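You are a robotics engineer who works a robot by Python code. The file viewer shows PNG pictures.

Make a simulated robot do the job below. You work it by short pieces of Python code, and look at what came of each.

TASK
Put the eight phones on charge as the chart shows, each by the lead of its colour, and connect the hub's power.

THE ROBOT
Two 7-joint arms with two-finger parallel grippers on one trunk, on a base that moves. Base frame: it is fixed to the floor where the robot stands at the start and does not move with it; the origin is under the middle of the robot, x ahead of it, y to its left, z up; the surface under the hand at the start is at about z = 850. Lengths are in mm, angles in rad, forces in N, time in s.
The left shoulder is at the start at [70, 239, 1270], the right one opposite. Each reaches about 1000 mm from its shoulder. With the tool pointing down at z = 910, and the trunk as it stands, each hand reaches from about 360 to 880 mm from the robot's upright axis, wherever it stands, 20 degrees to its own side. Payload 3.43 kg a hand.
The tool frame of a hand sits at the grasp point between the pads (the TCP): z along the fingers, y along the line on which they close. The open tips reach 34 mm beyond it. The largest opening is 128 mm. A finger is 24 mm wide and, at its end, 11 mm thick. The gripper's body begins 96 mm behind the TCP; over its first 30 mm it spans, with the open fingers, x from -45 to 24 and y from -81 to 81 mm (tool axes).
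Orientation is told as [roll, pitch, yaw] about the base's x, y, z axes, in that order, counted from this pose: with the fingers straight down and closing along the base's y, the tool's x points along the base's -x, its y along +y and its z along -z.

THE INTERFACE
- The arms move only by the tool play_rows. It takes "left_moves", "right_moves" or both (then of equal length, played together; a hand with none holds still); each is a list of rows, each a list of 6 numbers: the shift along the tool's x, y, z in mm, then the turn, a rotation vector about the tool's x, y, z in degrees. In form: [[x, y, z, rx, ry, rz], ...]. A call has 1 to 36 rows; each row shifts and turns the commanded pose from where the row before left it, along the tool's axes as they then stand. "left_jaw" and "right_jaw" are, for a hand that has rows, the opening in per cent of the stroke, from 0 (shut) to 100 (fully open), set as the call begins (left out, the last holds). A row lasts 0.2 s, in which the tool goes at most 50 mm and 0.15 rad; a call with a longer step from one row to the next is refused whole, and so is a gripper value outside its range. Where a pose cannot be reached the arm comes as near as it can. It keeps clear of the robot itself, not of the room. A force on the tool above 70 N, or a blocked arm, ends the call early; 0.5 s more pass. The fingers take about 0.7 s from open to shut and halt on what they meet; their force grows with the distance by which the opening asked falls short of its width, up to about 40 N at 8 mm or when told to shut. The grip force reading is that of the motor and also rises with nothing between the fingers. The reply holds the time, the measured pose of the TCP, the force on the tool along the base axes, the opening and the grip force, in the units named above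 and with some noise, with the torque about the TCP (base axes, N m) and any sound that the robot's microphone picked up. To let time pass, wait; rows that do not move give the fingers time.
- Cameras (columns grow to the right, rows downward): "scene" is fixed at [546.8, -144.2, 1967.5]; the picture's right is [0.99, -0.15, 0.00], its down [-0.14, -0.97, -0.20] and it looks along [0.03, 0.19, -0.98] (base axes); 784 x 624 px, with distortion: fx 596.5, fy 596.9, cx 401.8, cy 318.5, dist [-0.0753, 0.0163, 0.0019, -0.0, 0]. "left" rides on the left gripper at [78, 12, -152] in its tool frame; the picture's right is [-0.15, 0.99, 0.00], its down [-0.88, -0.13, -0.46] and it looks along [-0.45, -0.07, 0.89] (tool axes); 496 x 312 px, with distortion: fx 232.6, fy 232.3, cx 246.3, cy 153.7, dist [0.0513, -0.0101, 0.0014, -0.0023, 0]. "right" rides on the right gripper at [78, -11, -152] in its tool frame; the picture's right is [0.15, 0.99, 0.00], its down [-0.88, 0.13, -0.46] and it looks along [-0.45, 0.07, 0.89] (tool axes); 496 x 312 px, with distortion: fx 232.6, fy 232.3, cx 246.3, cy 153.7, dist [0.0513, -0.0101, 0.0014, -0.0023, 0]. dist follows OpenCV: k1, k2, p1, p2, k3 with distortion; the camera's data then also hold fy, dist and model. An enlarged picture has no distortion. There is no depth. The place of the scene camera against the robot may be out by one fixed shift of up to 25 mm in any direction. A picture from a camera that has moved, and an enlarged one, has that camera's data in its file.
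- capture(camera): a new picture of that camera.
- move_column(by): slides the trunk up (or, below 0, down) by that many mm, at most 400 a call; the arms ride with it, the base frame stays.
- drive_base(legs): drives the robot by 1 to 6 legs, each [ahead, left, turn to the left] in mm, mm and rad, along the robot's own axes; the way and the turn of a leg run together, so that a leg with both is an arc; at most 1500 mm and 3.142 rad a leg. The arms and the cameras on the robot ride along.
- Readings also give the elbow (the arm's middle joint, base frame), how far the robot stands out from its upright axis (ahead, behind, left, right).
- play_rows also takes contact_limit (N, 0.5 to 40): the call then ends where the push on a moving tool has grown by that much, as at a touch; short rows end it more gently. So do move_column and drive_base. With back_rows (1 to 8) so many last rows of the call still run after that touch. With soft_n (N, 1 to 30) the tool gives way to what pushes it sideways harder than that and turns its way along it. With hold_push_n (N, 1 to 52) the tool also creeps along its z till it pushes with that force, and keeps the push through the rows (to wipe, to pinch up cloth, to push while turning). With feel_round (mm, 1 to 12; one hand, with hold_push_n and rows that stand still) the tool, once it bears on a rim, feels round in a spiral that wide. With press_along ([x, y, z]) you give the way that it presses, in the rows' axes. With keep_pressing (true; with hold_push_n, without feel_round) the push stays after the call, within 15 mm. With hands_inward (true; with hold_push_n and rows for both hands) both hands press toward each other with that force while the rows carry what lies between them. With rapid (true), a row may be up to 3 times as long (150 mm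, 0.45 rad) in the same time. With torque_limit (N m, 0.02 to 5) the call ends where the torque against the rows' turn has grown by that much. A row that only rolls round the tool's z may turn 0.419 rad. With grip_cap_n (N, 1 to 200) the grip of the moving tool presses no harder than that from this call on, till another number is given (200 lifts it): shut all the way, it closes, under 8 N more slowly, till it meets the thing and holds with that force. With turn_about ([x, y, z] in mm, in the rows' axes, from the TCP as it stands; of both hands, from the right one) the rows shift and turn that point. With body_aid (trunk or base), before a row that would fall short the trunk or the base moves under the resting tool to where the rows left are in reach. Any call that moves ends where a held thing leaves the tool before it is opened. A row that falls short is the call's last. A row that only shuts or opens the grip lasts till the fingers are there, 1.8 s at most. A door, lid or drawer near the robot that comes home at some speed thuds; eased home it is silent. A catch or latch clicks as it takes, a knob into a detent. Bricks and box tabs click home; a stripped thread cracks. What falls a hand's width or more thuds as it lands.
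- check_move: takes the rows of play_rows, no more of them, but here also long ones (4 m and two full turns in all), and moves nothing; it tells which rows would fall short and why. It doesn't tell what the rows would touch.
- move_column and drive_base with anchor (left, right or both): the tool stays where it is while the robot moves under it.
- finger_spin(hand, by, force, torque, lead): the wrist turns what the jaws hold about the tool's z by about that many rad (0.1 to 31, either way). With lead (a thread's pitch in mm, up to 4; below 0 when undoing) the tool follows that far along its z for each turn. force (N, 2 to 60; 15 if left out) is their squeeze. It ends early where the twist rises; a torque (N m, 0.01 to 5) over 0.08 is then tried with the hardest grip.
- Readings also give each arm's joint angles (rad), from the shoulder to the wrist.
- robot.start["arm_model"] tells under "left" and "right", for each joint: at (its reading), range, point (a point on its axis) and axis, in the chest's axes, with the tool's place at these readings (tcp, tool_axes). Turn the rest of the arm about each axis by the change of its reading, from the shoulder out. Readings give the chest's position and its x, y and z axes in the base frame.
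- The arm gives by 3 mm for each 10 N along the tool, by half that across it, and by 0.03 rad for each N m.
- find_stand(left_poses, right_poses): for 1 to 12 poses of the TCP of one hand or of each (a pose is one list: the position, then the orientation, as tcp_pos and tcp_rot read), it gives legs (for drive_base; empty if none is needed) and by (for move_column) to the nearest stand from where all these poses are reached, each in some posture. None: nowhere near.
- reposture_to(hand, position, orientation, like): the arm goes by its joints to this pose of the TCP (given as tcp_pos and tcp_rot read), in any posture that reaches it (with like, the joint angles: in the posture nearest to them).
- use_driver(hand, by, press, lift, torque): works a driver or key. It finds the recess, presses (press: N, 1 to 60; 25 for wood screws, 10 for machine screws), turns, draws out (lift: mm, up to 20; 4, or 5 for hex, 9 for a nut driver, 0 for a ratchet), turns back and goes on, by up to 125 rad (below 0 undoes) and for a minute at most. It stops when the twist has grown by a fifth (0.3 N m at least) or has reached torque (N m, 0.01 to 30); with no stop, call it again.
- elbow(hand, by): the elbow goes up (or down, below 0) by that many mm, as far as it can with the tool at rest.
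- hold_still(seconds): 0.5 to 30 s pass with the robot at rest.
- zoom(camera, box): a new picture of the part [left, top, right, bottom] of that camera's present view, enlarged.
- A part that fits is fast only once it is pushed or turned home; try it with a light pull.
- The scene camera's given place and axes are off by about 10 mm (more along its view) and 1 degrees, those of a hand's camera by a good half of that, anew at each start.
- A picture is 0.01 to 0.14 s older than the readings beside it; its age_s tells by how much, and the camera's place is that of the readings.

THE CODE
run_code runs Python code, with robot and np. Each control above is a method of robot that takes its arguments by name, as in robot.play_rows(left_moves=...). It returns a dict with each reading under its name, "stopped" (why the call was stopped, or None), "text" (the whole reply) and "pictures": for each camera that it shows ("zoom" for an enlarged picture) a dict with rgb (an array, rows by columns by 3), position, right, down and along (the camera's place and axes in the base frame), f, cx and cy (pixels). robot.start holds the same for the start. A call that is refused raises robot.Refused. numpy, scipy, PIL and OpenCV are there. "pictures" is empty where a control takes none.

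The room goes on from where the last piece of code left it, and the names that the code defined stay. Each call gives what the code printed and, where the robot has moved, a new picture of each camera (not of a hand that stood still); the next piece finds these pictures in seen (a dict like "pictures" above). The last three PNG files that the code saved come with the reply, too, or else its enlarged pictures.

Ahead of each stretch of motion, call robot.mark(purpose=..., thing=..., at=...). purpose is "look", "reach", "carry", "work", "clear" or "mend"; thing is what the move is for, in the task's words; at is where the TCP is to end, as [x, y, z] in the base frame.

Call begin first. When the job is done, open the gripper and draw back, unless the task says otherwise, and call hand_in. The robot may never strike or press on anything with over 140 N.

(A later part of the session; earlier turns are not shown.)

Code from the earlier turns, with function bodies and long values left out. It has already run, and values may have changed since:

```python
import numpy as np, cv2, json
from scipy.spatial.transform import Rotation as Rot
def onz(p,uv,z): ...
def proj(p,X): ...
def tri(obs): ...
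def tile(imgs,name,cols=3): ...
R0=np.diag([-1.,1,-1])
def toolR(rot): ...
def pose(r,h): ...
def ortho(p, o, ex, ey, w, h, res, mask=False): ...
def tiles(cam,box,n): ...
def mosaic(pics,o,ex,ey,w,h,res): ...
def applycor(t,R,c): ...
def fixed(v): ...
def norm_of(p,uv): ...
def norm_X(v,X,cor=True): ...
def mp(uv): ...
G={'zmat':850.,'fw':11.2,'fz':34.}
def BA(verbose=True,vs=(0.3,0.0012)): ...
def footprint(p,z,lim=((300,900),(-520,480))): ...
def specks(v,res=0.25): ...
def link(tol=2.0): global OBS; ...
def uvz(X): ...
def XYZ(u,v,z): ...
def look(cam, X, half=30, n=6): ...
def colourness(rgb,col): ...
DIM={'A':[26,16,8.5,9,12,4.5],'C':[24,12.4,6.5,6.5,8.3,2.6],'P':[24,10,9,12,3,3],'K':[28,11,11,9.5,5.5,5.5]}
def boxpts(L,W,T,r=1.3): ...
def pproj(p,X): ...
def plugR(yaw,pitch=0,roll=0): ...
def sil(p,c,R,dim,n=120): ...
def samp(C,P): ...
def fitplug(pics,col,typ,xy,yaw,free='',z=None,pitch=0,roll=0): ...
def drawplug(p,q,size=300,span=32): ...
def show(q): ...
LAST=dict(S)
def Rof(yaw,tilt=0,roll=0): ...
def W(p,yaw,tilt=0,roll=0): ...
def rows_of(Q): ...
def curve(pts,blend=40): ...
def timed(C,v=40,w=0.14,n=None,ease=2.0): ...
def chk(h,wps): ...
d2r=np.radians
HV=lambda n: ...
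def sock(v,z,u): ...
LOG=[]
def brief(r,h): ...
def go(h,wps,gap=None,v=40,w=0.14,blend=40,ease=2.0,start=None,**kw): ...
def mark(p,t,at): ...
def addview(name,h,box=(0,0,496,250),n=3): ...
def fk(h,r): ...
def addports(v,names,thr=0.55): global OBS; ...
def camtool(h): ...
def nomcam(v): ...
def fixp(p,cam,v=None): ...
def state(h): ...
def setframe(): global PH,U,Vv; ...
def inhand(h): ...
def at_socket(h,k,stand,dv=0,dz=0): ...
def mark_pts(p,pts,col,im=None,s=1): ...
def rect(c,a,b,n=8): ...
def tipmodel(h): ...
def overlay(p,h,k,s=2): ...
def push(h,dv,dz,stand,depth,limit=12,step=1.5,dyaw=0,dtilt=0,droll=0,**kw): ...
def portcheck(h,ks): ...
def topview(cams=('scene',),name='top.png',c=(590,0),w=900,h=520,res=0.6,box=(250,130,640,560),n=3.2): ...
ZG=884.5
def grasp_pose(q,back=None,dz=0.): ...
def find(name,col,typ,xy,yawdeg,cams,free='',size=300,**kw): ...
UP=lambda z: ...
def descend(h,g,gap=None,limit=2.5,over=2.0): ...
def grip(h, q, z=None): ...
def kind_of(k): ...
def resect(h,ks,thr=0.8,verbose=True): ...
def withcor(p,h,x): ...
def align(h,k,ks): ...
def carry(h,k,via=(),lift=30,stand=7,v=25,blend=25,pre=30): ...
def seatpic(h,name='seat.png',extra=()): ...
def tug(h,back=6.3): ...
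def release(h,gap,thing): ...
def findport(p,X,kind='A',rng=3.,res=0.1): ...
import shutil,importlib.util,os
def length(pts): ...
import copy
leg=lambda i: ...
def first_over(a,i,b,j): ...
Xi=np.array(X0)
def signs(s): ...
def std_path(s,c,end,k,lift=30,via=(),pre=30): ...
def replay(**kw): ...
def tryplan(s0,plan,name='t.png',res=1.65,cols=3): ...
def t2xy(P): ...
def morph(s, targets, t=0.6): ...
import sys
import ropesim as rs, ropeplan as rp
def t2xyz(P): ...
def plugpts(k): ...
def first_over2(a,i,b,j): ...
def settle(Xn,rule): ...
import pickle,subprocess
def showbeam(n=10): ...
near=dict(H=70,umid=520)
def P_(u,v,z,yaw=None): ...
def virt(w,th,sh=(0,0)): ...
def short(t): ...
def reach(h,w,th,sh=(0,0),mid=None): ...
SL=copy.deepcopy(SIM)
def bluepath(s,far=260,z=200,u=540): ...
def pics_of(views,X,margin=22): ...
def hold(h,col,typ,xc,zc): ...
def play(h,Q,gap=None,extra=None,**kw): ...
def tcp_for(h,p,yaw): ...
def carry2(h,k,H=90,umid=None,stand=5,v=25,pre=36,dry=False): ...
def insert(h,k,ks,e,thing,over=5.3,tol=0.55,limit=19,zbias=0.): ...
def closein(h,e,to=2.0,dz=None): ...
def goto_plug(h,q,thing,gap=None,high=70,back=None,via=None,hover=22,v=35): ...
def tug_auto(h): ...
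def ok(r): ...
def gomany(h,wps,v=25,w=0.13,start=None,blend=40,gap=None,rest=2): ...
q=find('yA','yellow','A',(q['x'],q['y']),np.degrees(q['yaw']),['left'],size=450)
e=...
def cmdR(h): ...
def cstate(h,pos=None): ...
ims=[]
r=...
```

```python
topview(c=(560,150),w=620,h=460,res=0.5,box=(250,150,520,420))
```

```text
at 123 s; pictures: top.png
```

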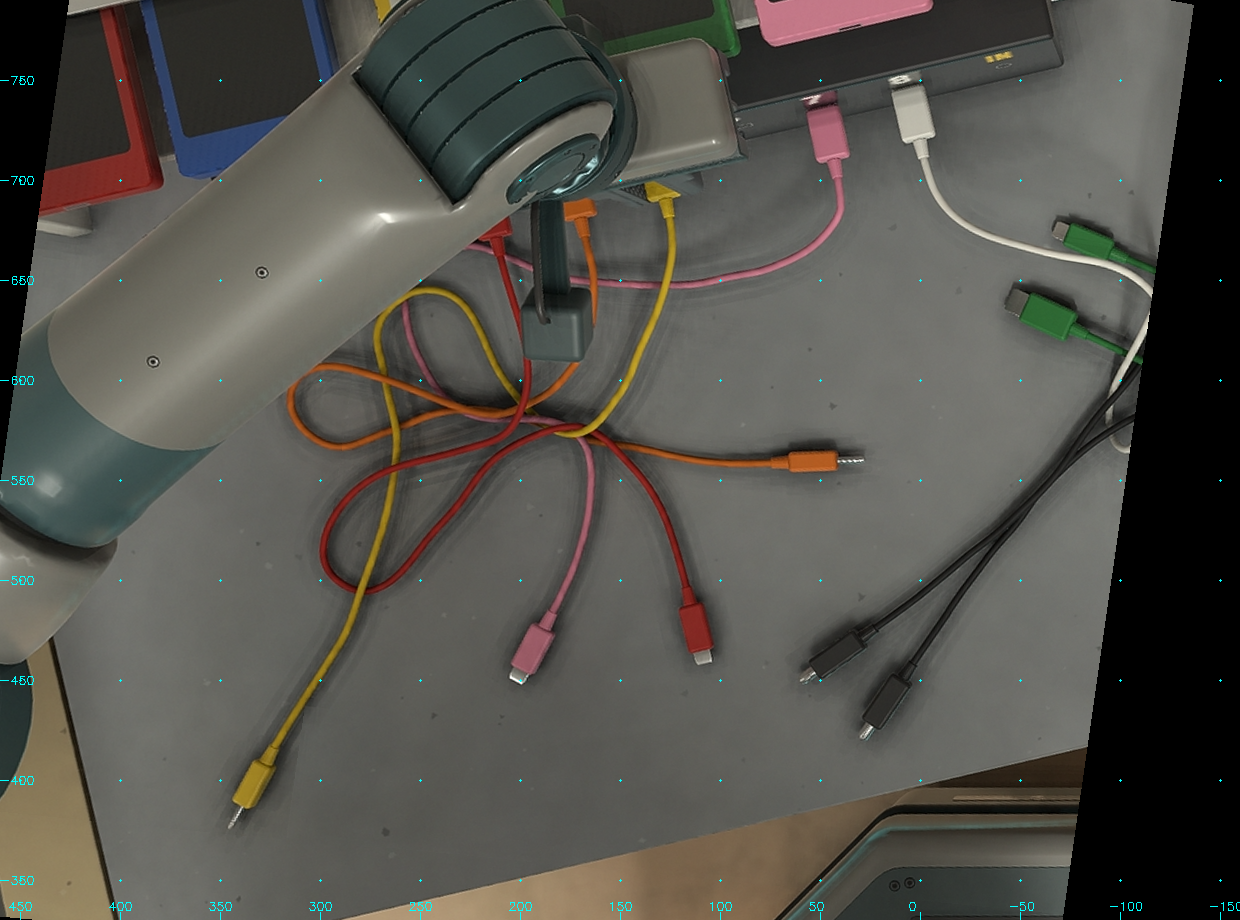

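```python
tune=r'''
import pickle,itertools,numpy as np
import ropesim as rs, ropeplan as rp
from multiprocessing import Pool
rs.NAMES[:]=['orange','red','pink','yellow']
Xi=np.load('Xi.npy')[:4]
REAL={'orange':(560,53,-90),'red':(476,113,-168),'pink':(467,194,152),'yellow':(399,333,150)}
def job(kw):
    s=rs.Sim(Xi,**kw); s.run(0.3); p,yaw,_=s.pose('orange',0)
    s.carry('orange',0,[np.r_[p+[0,0,30],np.nan],rs.sk('h4',39),rs.sk('h4',12),rs.sk('h4')],speed=200)
    for c in('pink','red','yellow'): s.carry(c,0,rp.gen_path(s,c,0,rp.PORT[c]),speed=200)
    e=[]
    for c,(x,y,a) in REAL.items():
        p,yaw,_=s.pose(c,1); e.append(np.hypot(p[0]-x,p[1]-y)+0.3*abs((np.degrees(yaw)-a+180)%360-180))
    return kw,np.round(e),s.draw(1.2,str(list(kw.values())))[60:,:380]
if __name__=='__main__':
    J=[dict(EI=a,mp=b,mu=c,muc=d) for a in(17000,45000) for b in(1.2,3) for c in(0.5,1.0) for d in(0.25,0.7)]
    pickle.dump(Pool(2).map(job,J),open('tune.pkl','wb'))
'''
open('tune.py','w').write(tune); np.save('Xi.npy',Xi)
r_=subprocess.run([sys.executable,'tune.py'],capture_output=True,text=True,env=dict(os.environ,OMP_NUM_THREADS='1',OPENBLAS_NUM_THREADS='1')); print(r_.stderr[-500:])
T_=pickle.load(open('tune.pkl','rb'))
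for kw,e,im in T_: print(kw,e,e.sum())
tile([t[2] for t in T_],'t.png',4)
```

```text
{'EI': 17000, 'mp': 1.2, 'mu': 0.5, 'muc': 0.25} [ 82.  55. 126.  10.] 273.0
{'EI': 17000, 'mp': 1.2, 'mu': 0.5, 'muc': 0.7} [72. 49. 43.  6.] 170.0
{'EI': 17000, 'mp': 1.2, 'mu': 1.0, 'muc': 0.25} [ 83.  62. 122.  10.] 277.0
{'EI': 17000, 'mp': 1.2, 'mu': 1.0, 'muc': 0.7} [ 82.  63. 106.   8.] 259.0
{'EI': 17000, 'mp': 3, 'mu': 0.5, 'muc': 0.25} [83. 47. 48. 10.] 188.0
{'EI': 17000, 'mp': 3, 'mu': 0.5, 'muc': 0.7} [75. 49. 53. 16.] 193.0
{'EI': 17000, 'mp': 3, 'mu': 1.0, 'muc': 0.25} [83. 53. 52. 10.] 198.0
{'EI': 17000, 'mp': 3, 'mu': 1.0, 'muc': 0.7} [82. 58. 47.  7.] 194.0
{'EI': 45000, 'mp': 1.2, 'mu': 0.5, 'muc': 0.25} [ 82. 108. 125.   8.] 323.0
{'EI': 45000, 'mp': 1.2, 'mu': 0.5, 'muc': 0.7} [68. 45. 70. 14.] 197.0
{'EI': 45000, 'mp': 1.2, 'mu': 1.0, 'muc': 0.25} [ 82.  71. 123.  11.] 287.0
{'EI': 45000, 'mp': 1.2, 'mu': 1.0, 'muc': 0.7} [ 78.  50. 102.   9.] 239.0
{'EI': 45000, 'mp': 3, 'mu': 0.5, 'muc': 0.25} [82. 43. 45. 11.] 181.0
{'EI': 45000, 'mp': 3, 'mu': 0.5, 'muc': 0.7} [70. 40. 41.  2.] 153.0
{'EI': 45000, 'mp': 3, 'mu': 1.0, 'muc': 0.25} [83. 48. 47. 15.] 193.0
{'EI': 45000, 'mp': 3, 'mu': 1.0, 'muc': 0.7} [81. 45. 45.  6.] 177.0
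at 123 s; pictures: t.png
```

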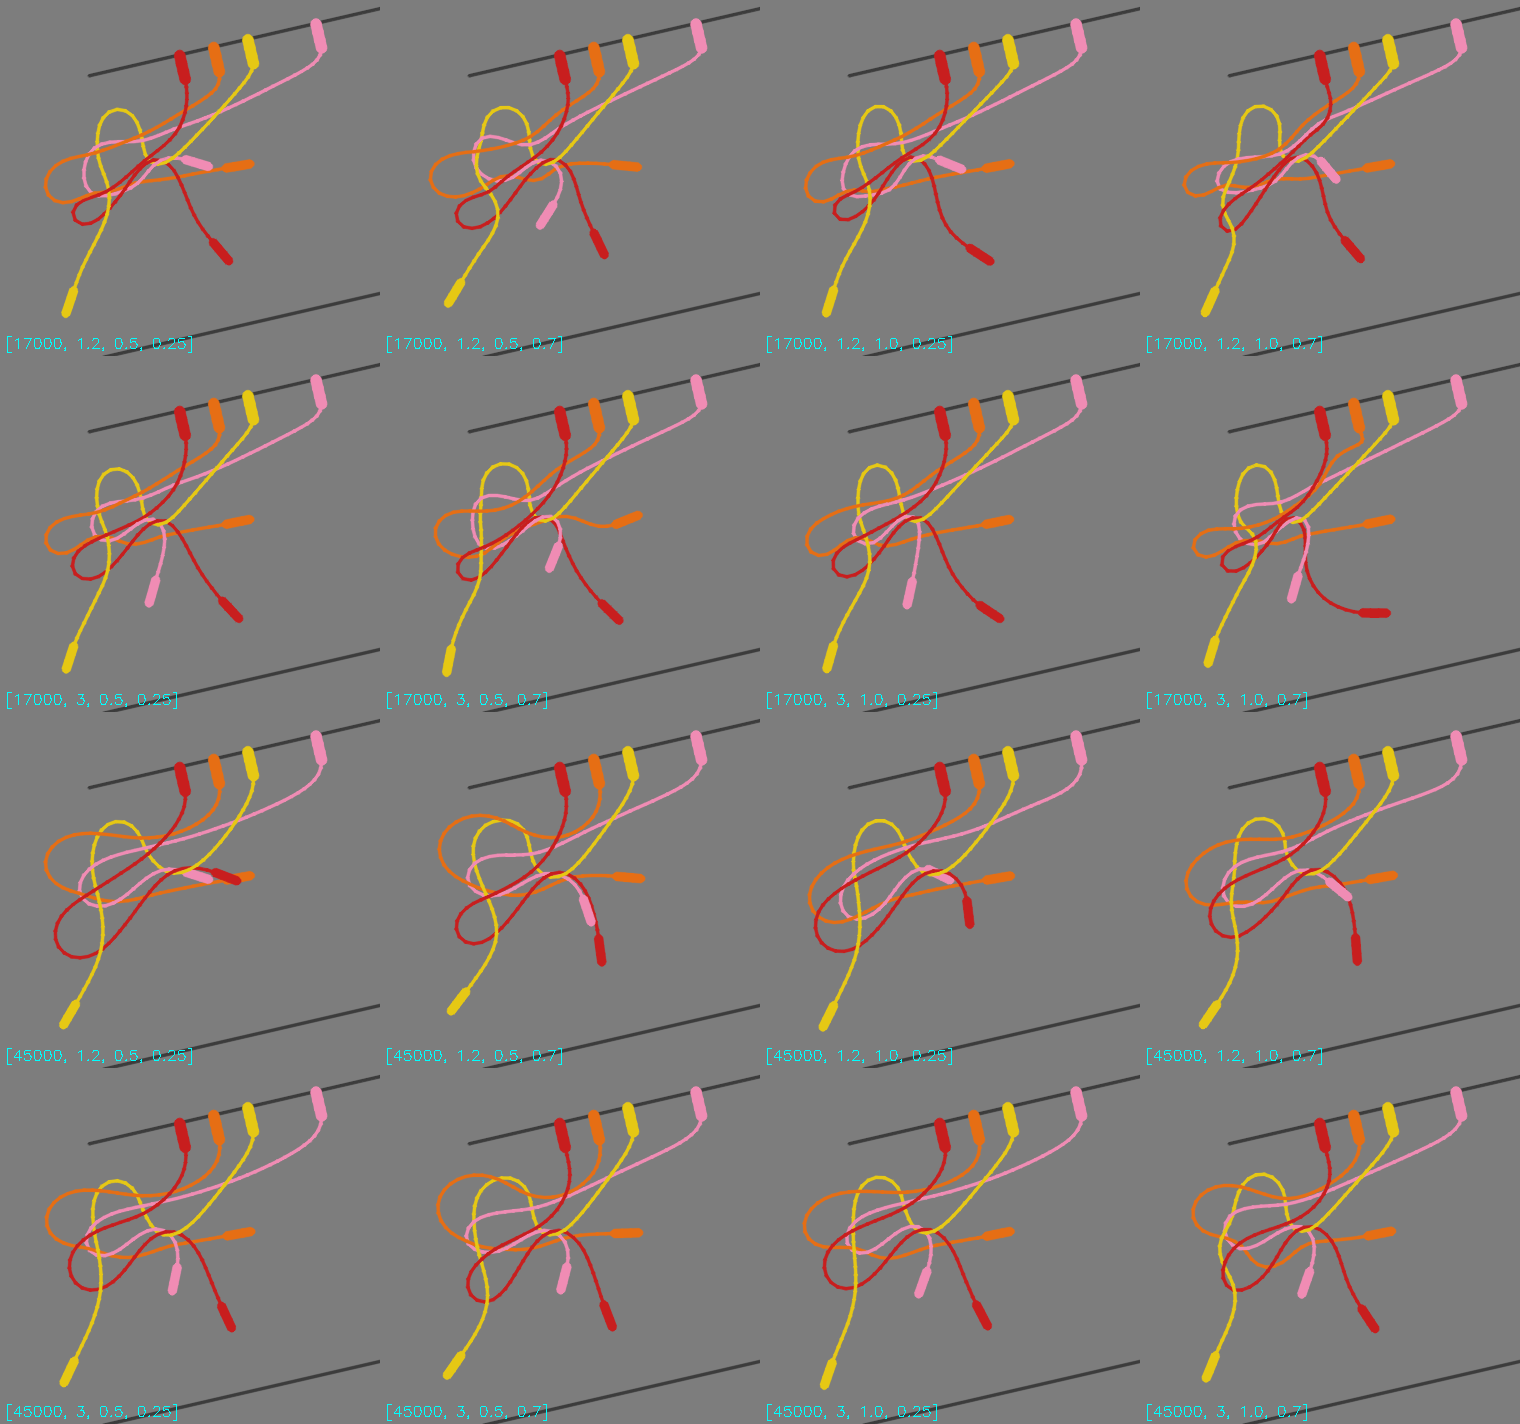

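```python
var=r'''
import pickle,sys,numpy as np,copy
import ropesim as rs, ropeplan as rp
from multiprocessing import Pool
import srch
d2r=np.radians
def P_(u,v,z,yaw=None): return np.r_[u*rs.U+v*rs.Vv+z*rs.EZ,rs.PH if yaw is None else d2r(yaw)]
def bluepath(s,far=270,z=200,u=540):
    p,yaw,_=s.pose('blue',0)
    return [np.r_[p+[0,0,50],yaw],P_(540,-280,80,-20),P_(520,0,90,30),P_(u,far,z,40),P_(u,far,z,40),P_(650,150,90),rs.sk('h1',45),rs.sk('h1',12),rs.sk('h1')]
near=dict(H=70,umid=520)
def job(a):
    order,par=a; s=copy.deepcopy(S0); s.EI,s.mu,s.muc=par; txt=[];ims=[]
    for o in order:
        r={'b':lambda:rp.do(s,'blue',0,path=bluepath(s)),'d':lambda:rp.do(s,'blue',0,**near),'p':lambda:rp.do(s,'purple',0,**near),'g':lambda:rp.do(s,'green',0,H=70),
           'B':lambda:rp.do(s,'blue',1,**near),'G':lambda:rp.do(s,'green',1,H=115),'P':lambda:rp.do(s,'purple',1,H=115),'O':lambda:rp.do(s,'black',1,H=115),'I':lambda:rp.do(s,'black',0,H=115)}[o]()
        txt.append(rp.fmt(r)); ims.append(s.draw(1.6,order+' '+o)[:290,60:500])
    txt.append(str([(c,e,s.status(c,e)[3]) for c in rs.NAMES for e in (0,1) if (c,e) not in s.fix]))
    return a,txt,ims
s0=rs.Sim.__new__(rs.Sim); s0.__dict__=pickle.load(open('s0.pkl','rb')); names=['white','black','green','blue','purple']
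X,fx=srch.sub(s0,names); rs.NAMES[:]=names; S0=rs.Sim(X,mp=3)
for k,p in fx.items(): S0.fix[k]=(S0.idx(*k),p)
if __name__=='__main__':
    J=pickle.load(open('jobs.pkl','rb')); pickle.dump(Pool(2).map(job,J,chunksize=1),open('var.pkl','wb'))
'''
open('var.py','w').write(var)
def runvar(J,cols=3):
    pickle.dump(J,open('jobs.pkl','wb'))
    r_=subprocess.run([sys.executable,'var.py'],capture_output=True,text=True,env=dict(os.environ,OMP_NUM_THREADS='1',OPENBLAS_NUM_THREADS='1')); print(r_.stderr[-800:])
    R_=pickle.load(open('var.pkl','rb'))
    for a,txt,ims in R_: print(a); print('   '+'\n   '.join(txt))
    return R_
par=(35000,0.55,0.8)
R_=runvar([(o,par) for o in ('pgb','gpb','bgp','gbp','pgd')])
tile([im for a,t,ims in R_ for im in ims],'t.png',3)
```

```text
('pgb', (35000, 0.55, 0.8))
   purpleA->h6 at [ 518. -232.    4.] yaw 179 pit 0 cov [] block [] T 53/19
   greenA->h2 at [632. -50.   4.] yaw 99 pit 2 cov ['purple'] block [] T 77/41
   blueA->h1 at [ 712. -265.    4.] yaw -62 pit 0 cov [] block [] T 85/22
   [('black', 0, []), ('black', 1, []), ('green', 1, ['white']), ('blue', 1, ['green', 'purple', 'white']), ('purple', 1, ['green'])]
('gpb', (35000, 0.55, 0.8))
   greenA->h2 at [633. -67.   4.] yaw 64 pit 0 cov [] block [] T 102/32
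   purpleA->h6 at [ 549. -200.    4.] yaw -130 pit -0 cov [] block [] T 57/29
   blueA->h1 at [ 714. -272.    4.] yaw -52 pit 0 cov [] block [] T 92/16
   [('black', 0, []), ('black', 1, []), ('green', 1, ['white']), ('blue', 1, ['black', 'green', 'purple']), ('purple', 1, [])]
('bgp', (35000, 0.55, 0.8))
   blueA->h1 at [ 734. -294.    4.] yaw -56 pit 0 cov [] block [] T 101/17
   greenA->h2 at [629. -75.   5.] yaw 10 pit -3 cov ['white'] block [] T 189/43
   purpleA->h6 at [ 538. -198.    4.] yaw -121 pit 0 cov [] block [] T 43/34
   [('black', 0, []), ('black', 1, []), ('green', 1, []), ('blue', 1, ['black', 'green', 'white']), ('purple', 1, [])]
('gbp', (35000, 0.55, 0.8))
   greenA->h2 at [633. -67.   4.] yaw 64 pit 0 cov [] block [] T 102/32
   blueA->h1 at [ 721. -280.    4.] yaw -48 pit 0 cov [] block [] T 80/13
   purpleA->h6 at [ 549. -186.    4.] yaw -104 pit 0 cov [] block [] T 38/13
   [('black', 0, []), ('black', 1, []), ('green', 1, ['white']), ('blue', 1, ['black', 'white']), ('purple', 1, [])]
('pgd', (35000, 0.55, 0.8))
   purpleA->h6 at [ 518. -232.    4.] yaw 179 pit 0 cov [] block [] T 53/19
   greenA->h2 at [632. -50.   4.] yaw 99 pit 2 cov ['purple'] block [] T 77/41
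   blueA->h1 at [ 712. -265.    4.] yaw -62 pit 0 cov [] block [] T 86/36
   [('black', 0, []), ('black', 1, []), ('green', 1, ['purple', 'white']), ('blue', 1, []), ('purple', 1, ['black', 'blue', 'green', 'purple', 'white'])]
at 123 s; pictures: t.png
```

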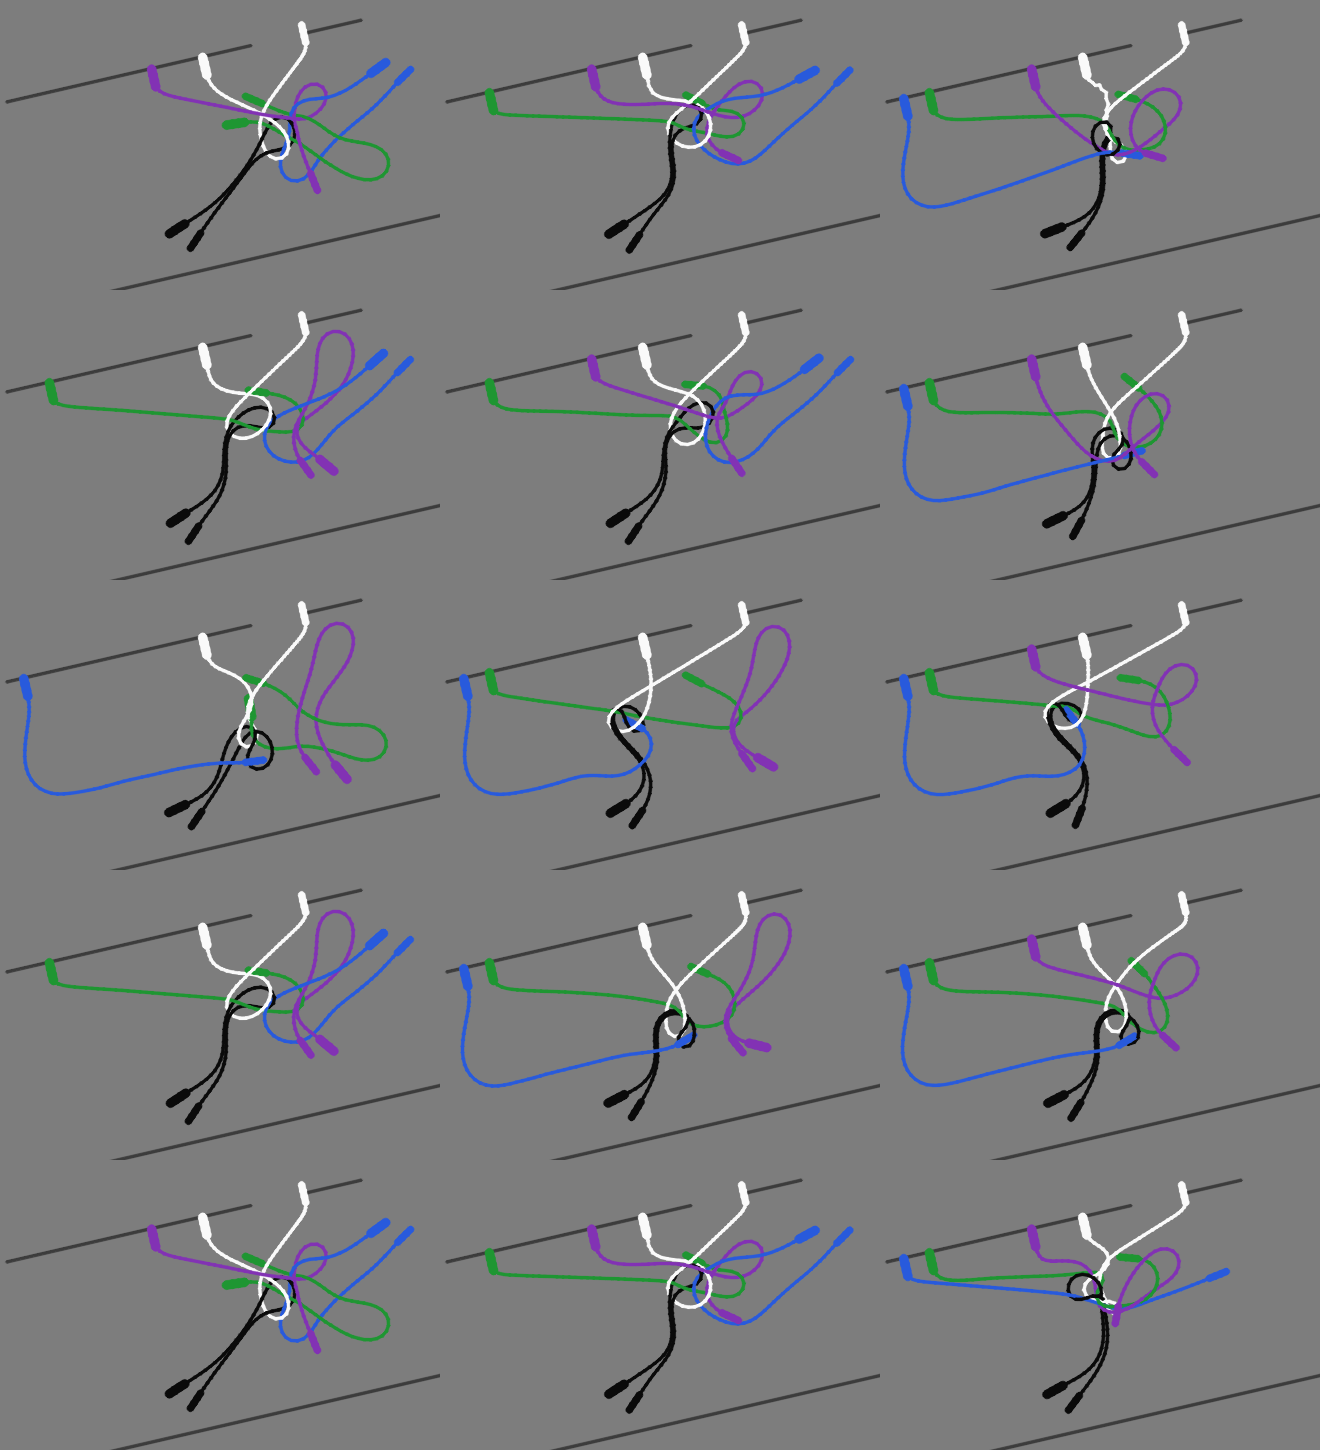

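```python
s_=open('var.py').read().replace("def bluepath(s,far=270,z=200,u=540)","def bluepath(s,far=390,z=110,u=560)").replace("P_(540,-280,80,-20),P_(520,0,90,30)","P_(560,-300,90,-10),P_(550,-50,100,40)").replace("P_(650,150,90)","P_(650,200,90)")
open('var.py','w').write(s_)
R_=runvar([('gbpBOPGI',(35000,0.55,0.8)),('gbpBOPGI',(20000,0.8,0.35))])
tile([im for a,t,ims in R_ for im in ims+[ims[0]*0]],'t.png',3)
```

```text
('gbpBOPGI', (35000, 0.55, 0.8))
   greenA->h2 at [633. -67.   4.] yaw 64 pit 0 cov [] block [] T 102/32
   blueA->h1 at [ 721. -280.    4.] yaw -48 pit 0 cov [] block [] T 83/17
   purpleA->h6 at [ 550. -184.    4.] yaw -106 pit 0 cov [] block [] T 35/17
   blueS->blue at [544.  20.   4.] yaw -77 pit 0 cov [] block [] T 19/14
   blackS->OUT at [448.  10.   4.] yaw 151 pit 0 cov [] block [] T 37/21
   purpleS->purple at [ 562. -151.    4.] yaw -169 pit -0 cov [] block [] T 65/20
   greenS->green at [681. -97.   5.] yaw 98 pit 6 cov ['black', 'purple', 'white'] block [] T 58/32
   blackA->IN at [464.  43.   4.] yaw 135 pit 0 cov [] block [] T 33/23
   []
('gbpBOPGI', (20000, 0.8, 0.35))
   greenA->h2 at [633. -67.   4.] yaw 64 pit 0 cov [] block [] T 72/30
   blueA->h1 at [ 731. -290.    4.] yaw -56 pit 0 cov [] block [] T 71/19
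   purpleA->h6 at [ 557. -204.    4.] yaw -115 pit 0 cov [] block [] T 27/19
   blueS->blue at [570.  21.   4.] yaw -74 pit 0 cov [] block [] T 19/19
   blackS->OUT at [441.  15.   4.] yaw 146 pit 0 cov [] block [] T 19/15
   purpleS->purple at [ 552. -167.    4.] yaw -150 pit 0 cov [] block [] T 42/19
   greenS->green at [ 662. -102.    5.] yaw 113 pit 6 cov ['purple', 'white'] block [] T 48/35
   blackA->IN at [465.  40.   4.] yaw 129 pit 0 cov [] block [] T 35/30
   []
at 123 s; pictures: t.png
```

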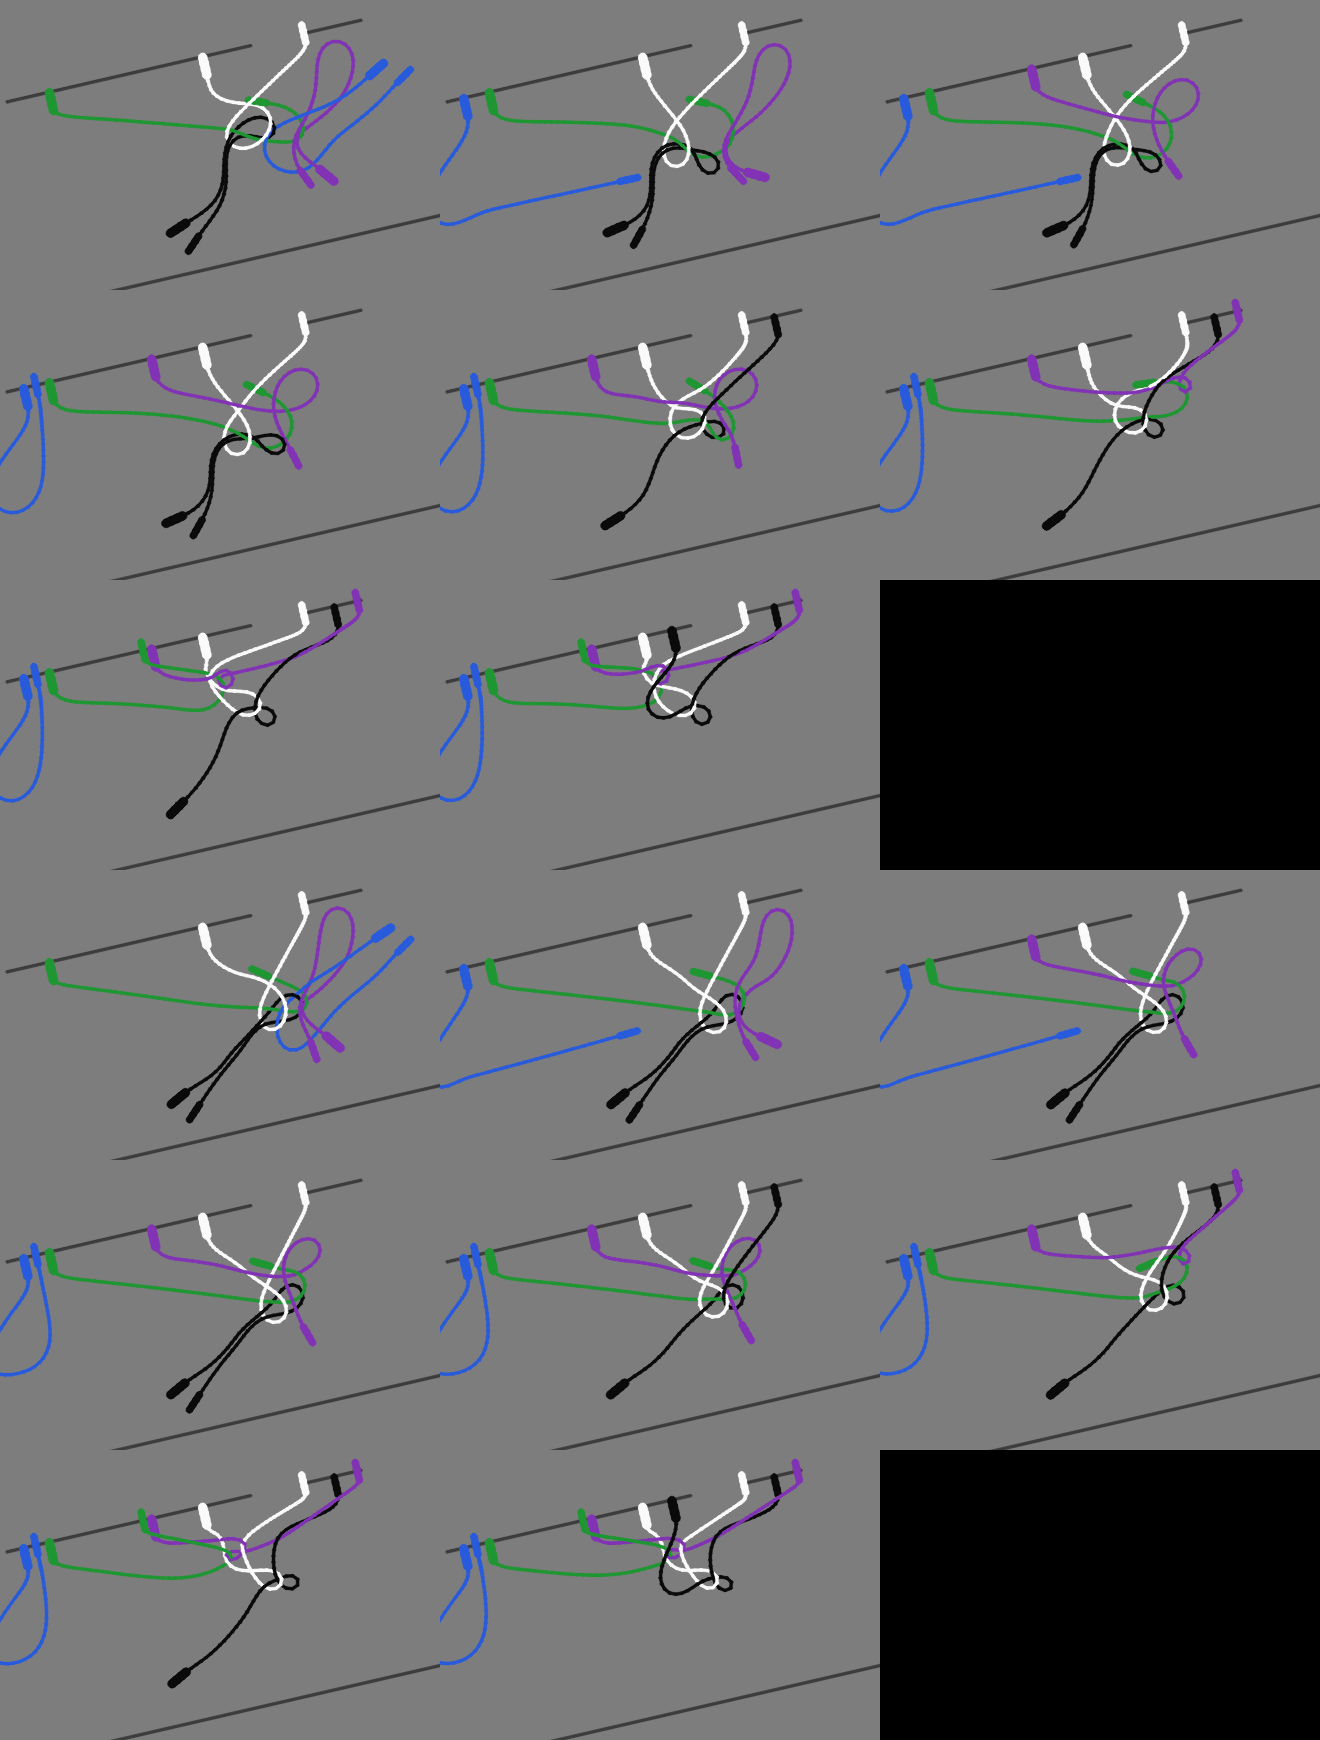

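```python
s_=open('var.py').read().replace("near=dict","""def greenpath(s,far=380,z=90,u=610):
    p,yaw,_=s.pose('green',0)
    return [np.r_[p+[0,0,30],yaw],P_(u,-100,60,70),P_(u,100,z,70),P_(u,far,z,70),P_(u,far,z,70),P_(660,170,90,30),rs.sk('h2',45),rs.sk('h2',12),rs.sk('h2')]
near=dict""",1).replace("r={'b'","r={'h':lambda:rp.do(s,'green',0,path=greenpath(s)),'b'")
open('var.py','w').write(s_)
R_=runvar([(o,p) for o in ('hbp',) for p in ((35000,0.55,0.8),(20000,0.8,0.35),(50000,0.5,1.1),(25000,0.5,0.6))])
tile([im for a,t,ims in R_ for im in ims],'t.png',3)
```

```text
('hbp', (35000, 0.55, 0.8))
   greenA->h2 at [633. -67.   4.] yaw 64 pit 0 cov [] block [] T 163/21
   blueA->h1 at [ 694. -237.    4.] yaw -63 pit 0 cov [] block [] T 105/19
   purpleA->h6 at [ 597. -117.    4.] yaw -63 pit 0 cov [] block [] T 19/18
   [('black', 0, []), ('black', 1, ['black']), ('green', 1, ['black', 'purple', 'white']), ('blue', 1, ['black']), ('purple', 1, [])]
('hbp', (20000, 0.8, 0.35))
   greenA->h2 at [633. -67.   4.] yaw 64 pit 0 cov [] block [] T 100/18
   blueA->h1 at [ 726. -282.    4.] yaw -57 pit 0 cov [] block [] T 64/19
   purpleA->h6 at [ 604. -163.    4.] yaw -59 pit -0 cov ['black', 'purple'] block [] T 27/24
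   [('black', 0, []), ('black', 1, []), ('green', 1, []), ('blue', 1, []), ('purple', 1, [])]
('hbp', (50000, 0.5, 1.1))
   greenA->h2 at [633. -67.   4.] yaw 64 pit 0 cov [] block [] T 157/18
   blueA->h1 at [ 667. -177.    4.] yaw -57 pit 0 cov [] block [] T 107/22
   purpleA->h6 at [522.  67.   4.] yaw -168 pit 0 cov ['black'] block [] T 22/18
   [('black', 0, ['black']), ('black', 1, []), ('green', 1, ['blue', 'purple']), ('blue', 1, ['green']), ('purple', 1, [])]
('hbp', (25000, 0.5, 0.6))
   greenA->h2 at [633. -67.   4.] yaw 64 pit 0 cov [] block [] T 127/18
   blueA->h1 at [ 693. -234.    4.] yaw -64 pit 0 cov ['purple'] block [] T 61/17
   purpleA->h6 at [ 601. -130.    5.] yaw -70 pit 3 cov ['purple'] block [] T 19/16
   [('black', 0, []), ('black', 1, []), ('green', 1, []), ('blue', 1, []), ('purple', 1, [])]
at 123 s; pictures: t.png
```

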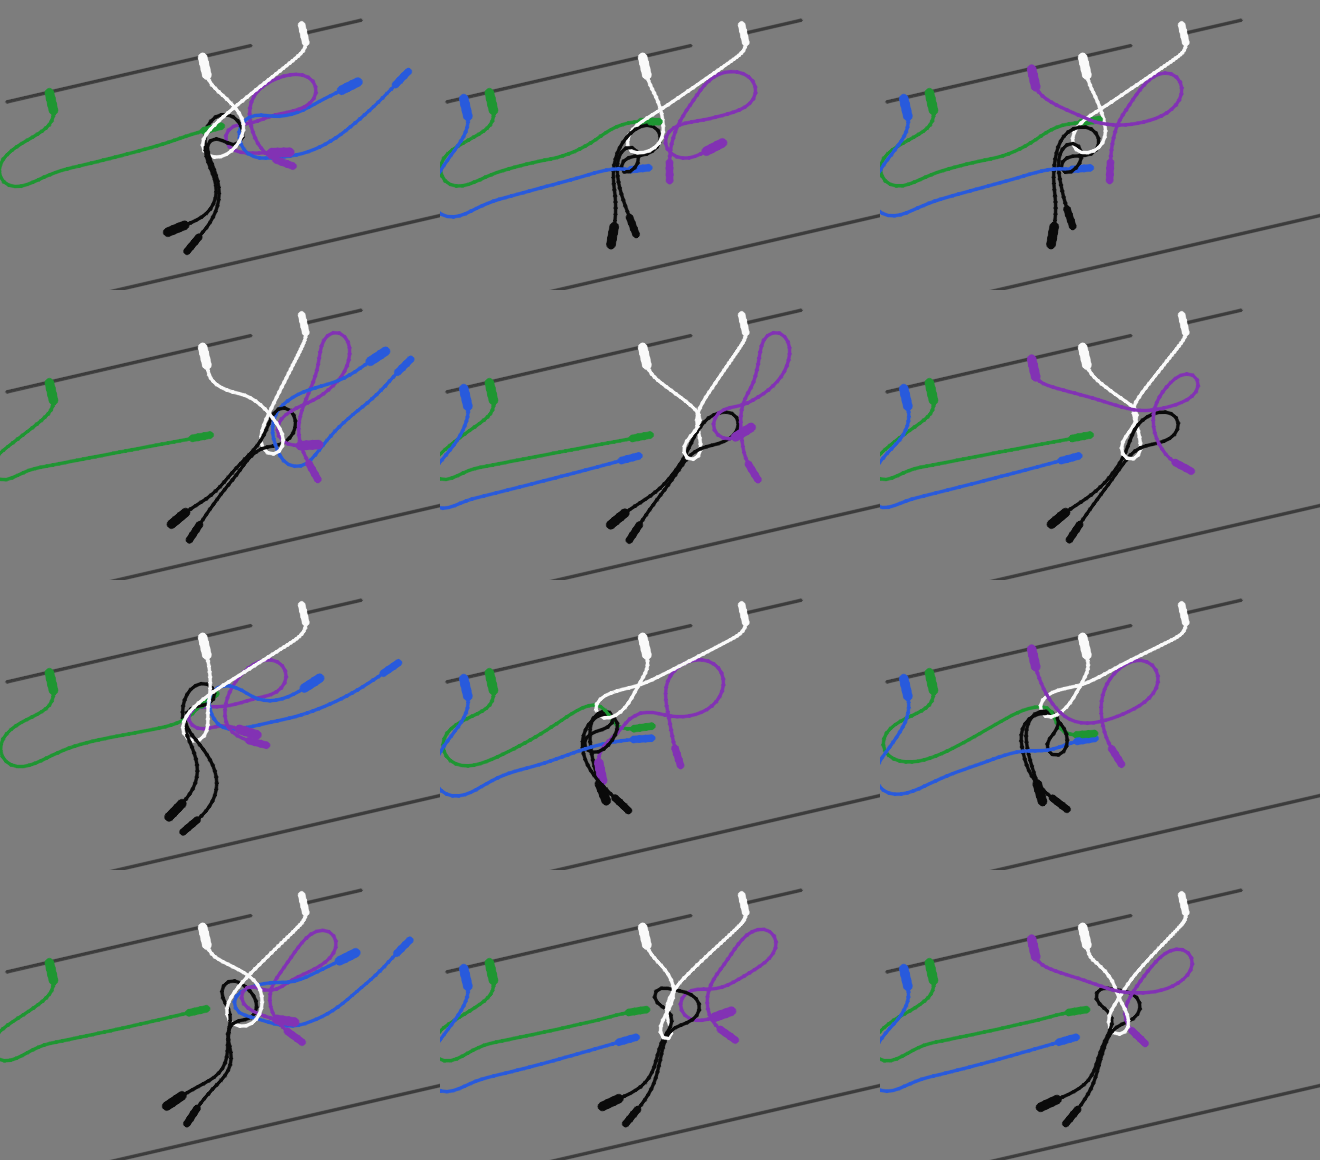

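```python
def gomany(h,wps,v=25,w=0.13,start=None,blend=40,gap=None,rest=0,tail=None):
    st=cstate(h,start)
    C=curve([st]+list(wps),blend); Q=timed(C,v,w); nt=0 if tail is None else len(tail)
    if len(Q)+nt+rest>37: Q=timed(C,v*1.3,0.145)
    if tail is not None: Q=np.vstack([Q,tail])
    Q=np.vstack([Q]+[Q[-1]]*rest)
    ck=robot.check_move(**{h+'_moves':rows_of(Q[np.unique(np.linspace(0,len(Q)-1,min(len(Q),37)).round().astype(int))])})['text']
    if 'every row' not in ck: print('NOT MOVED',ck); return None
    cut=37 if len(Q)<=37 else min(37,len(Q)-nt)
    r=play(h,Q[:cut],gap)
    if len(Q)>cut and r['stopped'] is None: r=play(h,Q[cut-1:])
    return r
def descend(h,g,gap=None,limit=2.5,over=3.0):
    s=cstate(h); hgt=s[2]-g[2]
    Q=timed(curve([s,g+UP(min(12,hgt*0.55)),g+UP(3.2)],8),v=5,ease=0.01)
    Q=np.vstack([Q]+[g+UP(z) for z in np.arange(1.8,-over-0.01,-0.75)])
    return play(h,Q,gap=gap,contact_limit=limit)
gb=W([728,-287,ZG],d2r(-56))
mark('reach','blue lead, hub plug',gb)
s=state('right')
gomany('right',[s+UP(80),gb+UP(130)],v=35,w=0.14,blend=60,gap=28)
q=find('gA','green','A',(633,-64),65,['scene','right'])
release('left',26,'yellow lead, hub plug')
goto_plug('left',q,'green lead, hub plug',high=60)
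q=find('gA','green','A',(q['x'],q['y']),np.degrees(q['yaw']),['left'],size=450)
```

```text
t 127.3 stop None | pos [728.0, -286.4, 1015.1] rot [-0.004, 0.0, -0.987] F [0.9, 0.1, -0.1] M [0.01, -0.03, 0.01] gap 28.0 grip 0.1 | right joints allow a turn about the tool's z of: [4.538, -1.396]
   err [0.  0.6 0.6] [-0.55 -0.   -0.23]
gA x 631.66 y -64.57 z 852.62 yaw 64.85 pitch 0.00 roll 0.00 L 26.00 W 16.00 T 8.00 score 0.19
t 128.9 stop None | pos [695.4, 120.7, 921.1] rot [0.002, -0.006, 0.223] F [0.3, 0.9, 0.3] M [0.02, 0.01, -0.02] gap 25.7 grip 0.1 | left joints allow a turn about the tool's z of: [4.189, -2.094]
t 131.5 stop None | pos [631.5, -68.8, 906.7] rot [-0.001, 0.002, 1.129] F [0.1, -0.3, 0.5] M [-0.03, 0.01, -0.01] gap 25.7 grip 0.2 | left joints allow a turn about the tool's z of: [5.236, -0.873]
   err [ 0.69 -2.42  0.2 ] [-0.17 -0.11 -0.06]
gA x 632.26 y -64.93 z 852.62 yaw 64.65 pitch 0.00 roll 0.00 L 26.00 W 16.00 T 8.00 score 0.39
at 132 s; pictures: scene, right, left, fit.png
```

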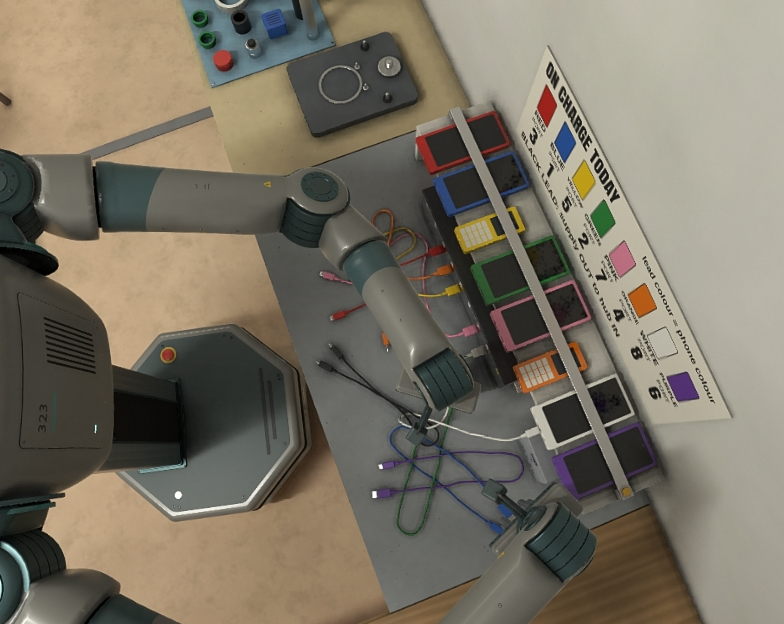

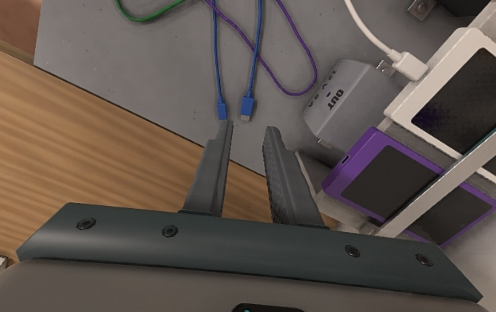

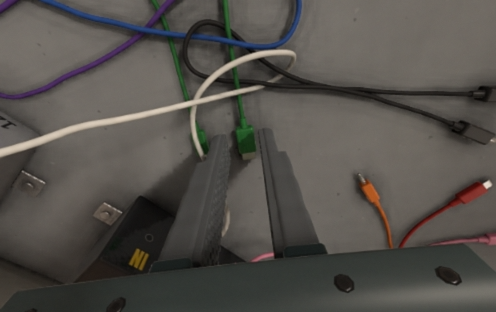

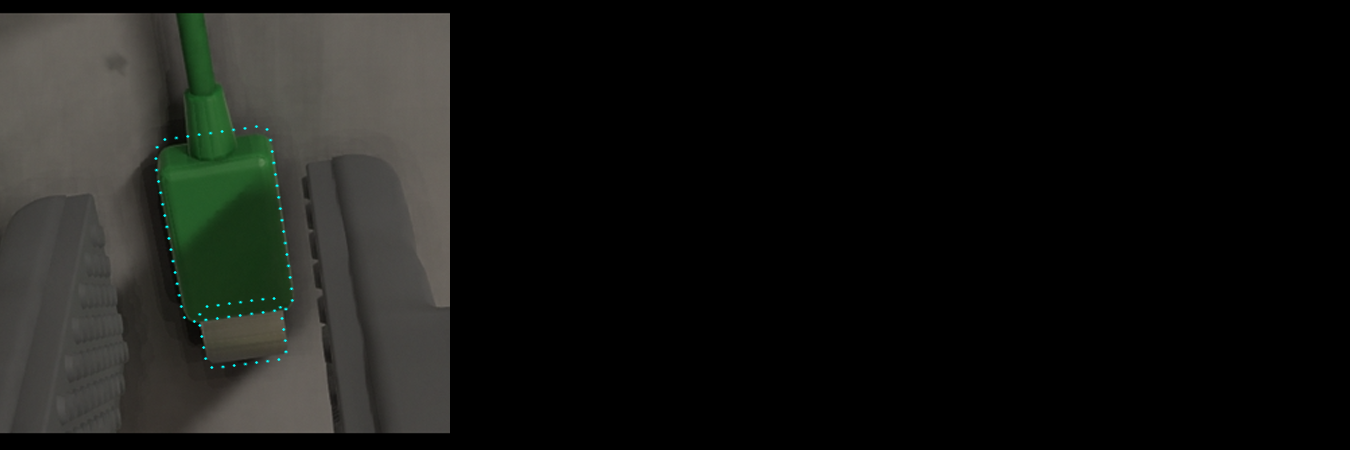

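```python
def tied(typ,pitch): 
    d=DIM[typ]; return G['zmat']+d[2]/2*np.cos(pitch)+(d[0]/2-1.2)*abs(np.sin(pitch))
def drawplug(p,q,size=300,span=32):
    c=np.array([q['x'],q['y'],q['z']]);R=plugR(q['yaw'],q['pitch'],q['roll']); d=DIM[q['typ']]
    uv=pproj(p,c[None])[0]; k=p['f']/((c-p['position'])@p['along']); s=size/(2*span*k)
    M=np.array([[s,0,size/2-s*uv[0]],[0,s,size/2-s*uv[1]]]); im=cv2.warpAffine(p['rgb'],M,(size,size),flags=cv2.INTER_CUBIC)
    im=np.clip(255*(im/255.)**0.75,0,255).astype(np.uint8)
    pts=[sil(p,c,R,[q['L'],q['W'],q['T']],44)[0]]
    e=c+R[:,0]*(q['L']/2+d[3]); w=max(d[4]/2-0.9,0.5); pts.append(pproj(p,np.linspace(e-R[:,1]*w,e+R[:,1]*w,5)-R[:,2]*0+R[:,2]*max(d[5]/2-1.2,0)*(q['typ'] in'AC')))
    a=np.linspace(0,2*np.pi,10,endpoint=False); pts.append(pproj(p,c-R[:,0]*(q['L']/2+9)+2.5*(np.outer(np.cos(a),R[:,1])+np.outer(np.sin(a),R[:,2]))))
    for P in pts:
        for u in P*s+M[:,2]: cv2.circle(im,(int(u[0]*16),int(u[1]*16)),12,(0,255,255),-1,cv2.LINE_AA,4)
    return im
def pitchscan(cam,q,ps=(0,4,8,12),name='fit.png',size=390):
    p=look(cam,[q['x'],q['y'],q['z']]); ims=[];out={}
    for a in ps:
        f=fitplug([p],q['col'],q['typ'],(q['x'],q['y']),q['yaw'],z=tied(q['typ'],d2r(a)),pitch=d2r(a)); out[a]=f; print(a,show(f)); ims.append(drawplug(p,f,size,26))
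    if name: tile(ims,name,4)
    return out,ims
o1,i1=pitchscan('left',q,name=None)
qb=find('bA','blue','A',(733,-294),-56,['right'])
o2,i2=pitchscan('right',qb,name=None)
tile(i1+i2,'fit.png',4)
```

```text
0 x 632.25 y -64.91 z 852.62 yaw 64.64 pitch 0.00 roll 0.00 L 26.00 W 16.00 T 8.00 score 0.39
4 x 632.17 y -65.02 z 853.44 yaw 64.51 pitch 4.00 roll 0.00 L 26.00 W 16.00 T 8.00 score 0.38
8 x 632.12 y -64.99 z 854.23 yaw 63.96 pitch 8.00 roll 0.00 L 26.00 W 16.00 T 8.00 score 0.40
12 x 632.04 y -65.12 z 854.99 yaw 64.14 pitch 12.00 roll 0.00 L 26.00 W 16.00 T 8.00 score 0.41
bA x 732.83 y -294.02 z 852.62 yaw -56.63 pitch 0.00 roll 0.00 L 26.00 W 16.00 T 8.00 score 0.45
0 x 732.83 y -294.02 z 852.62 yaw -56.61 pitch 0.00 roll 0.00 L 26.00 W 16.00 T 8.00 score 0.46
4 x 732.71 y -293.90 z 853.44 yaw -56.35 pitch 4.00 roll 0.00 L 26.00 W 16.00 T 8.00 score 0.45
8 x 732.61 y -293.81 z 854.23 yaw -56.25 pitch 8.00 roll 0.00 L 26.00 W 16.00 T 8.00 score 0.46
12 x 732.54 y -293.73 z 854.99 yaw -56.25 pitch 12.00 roll 0.00 L 26.00 W 16.00 T 8.00 score 0.46
at 132 s; pictures: fit.png
```

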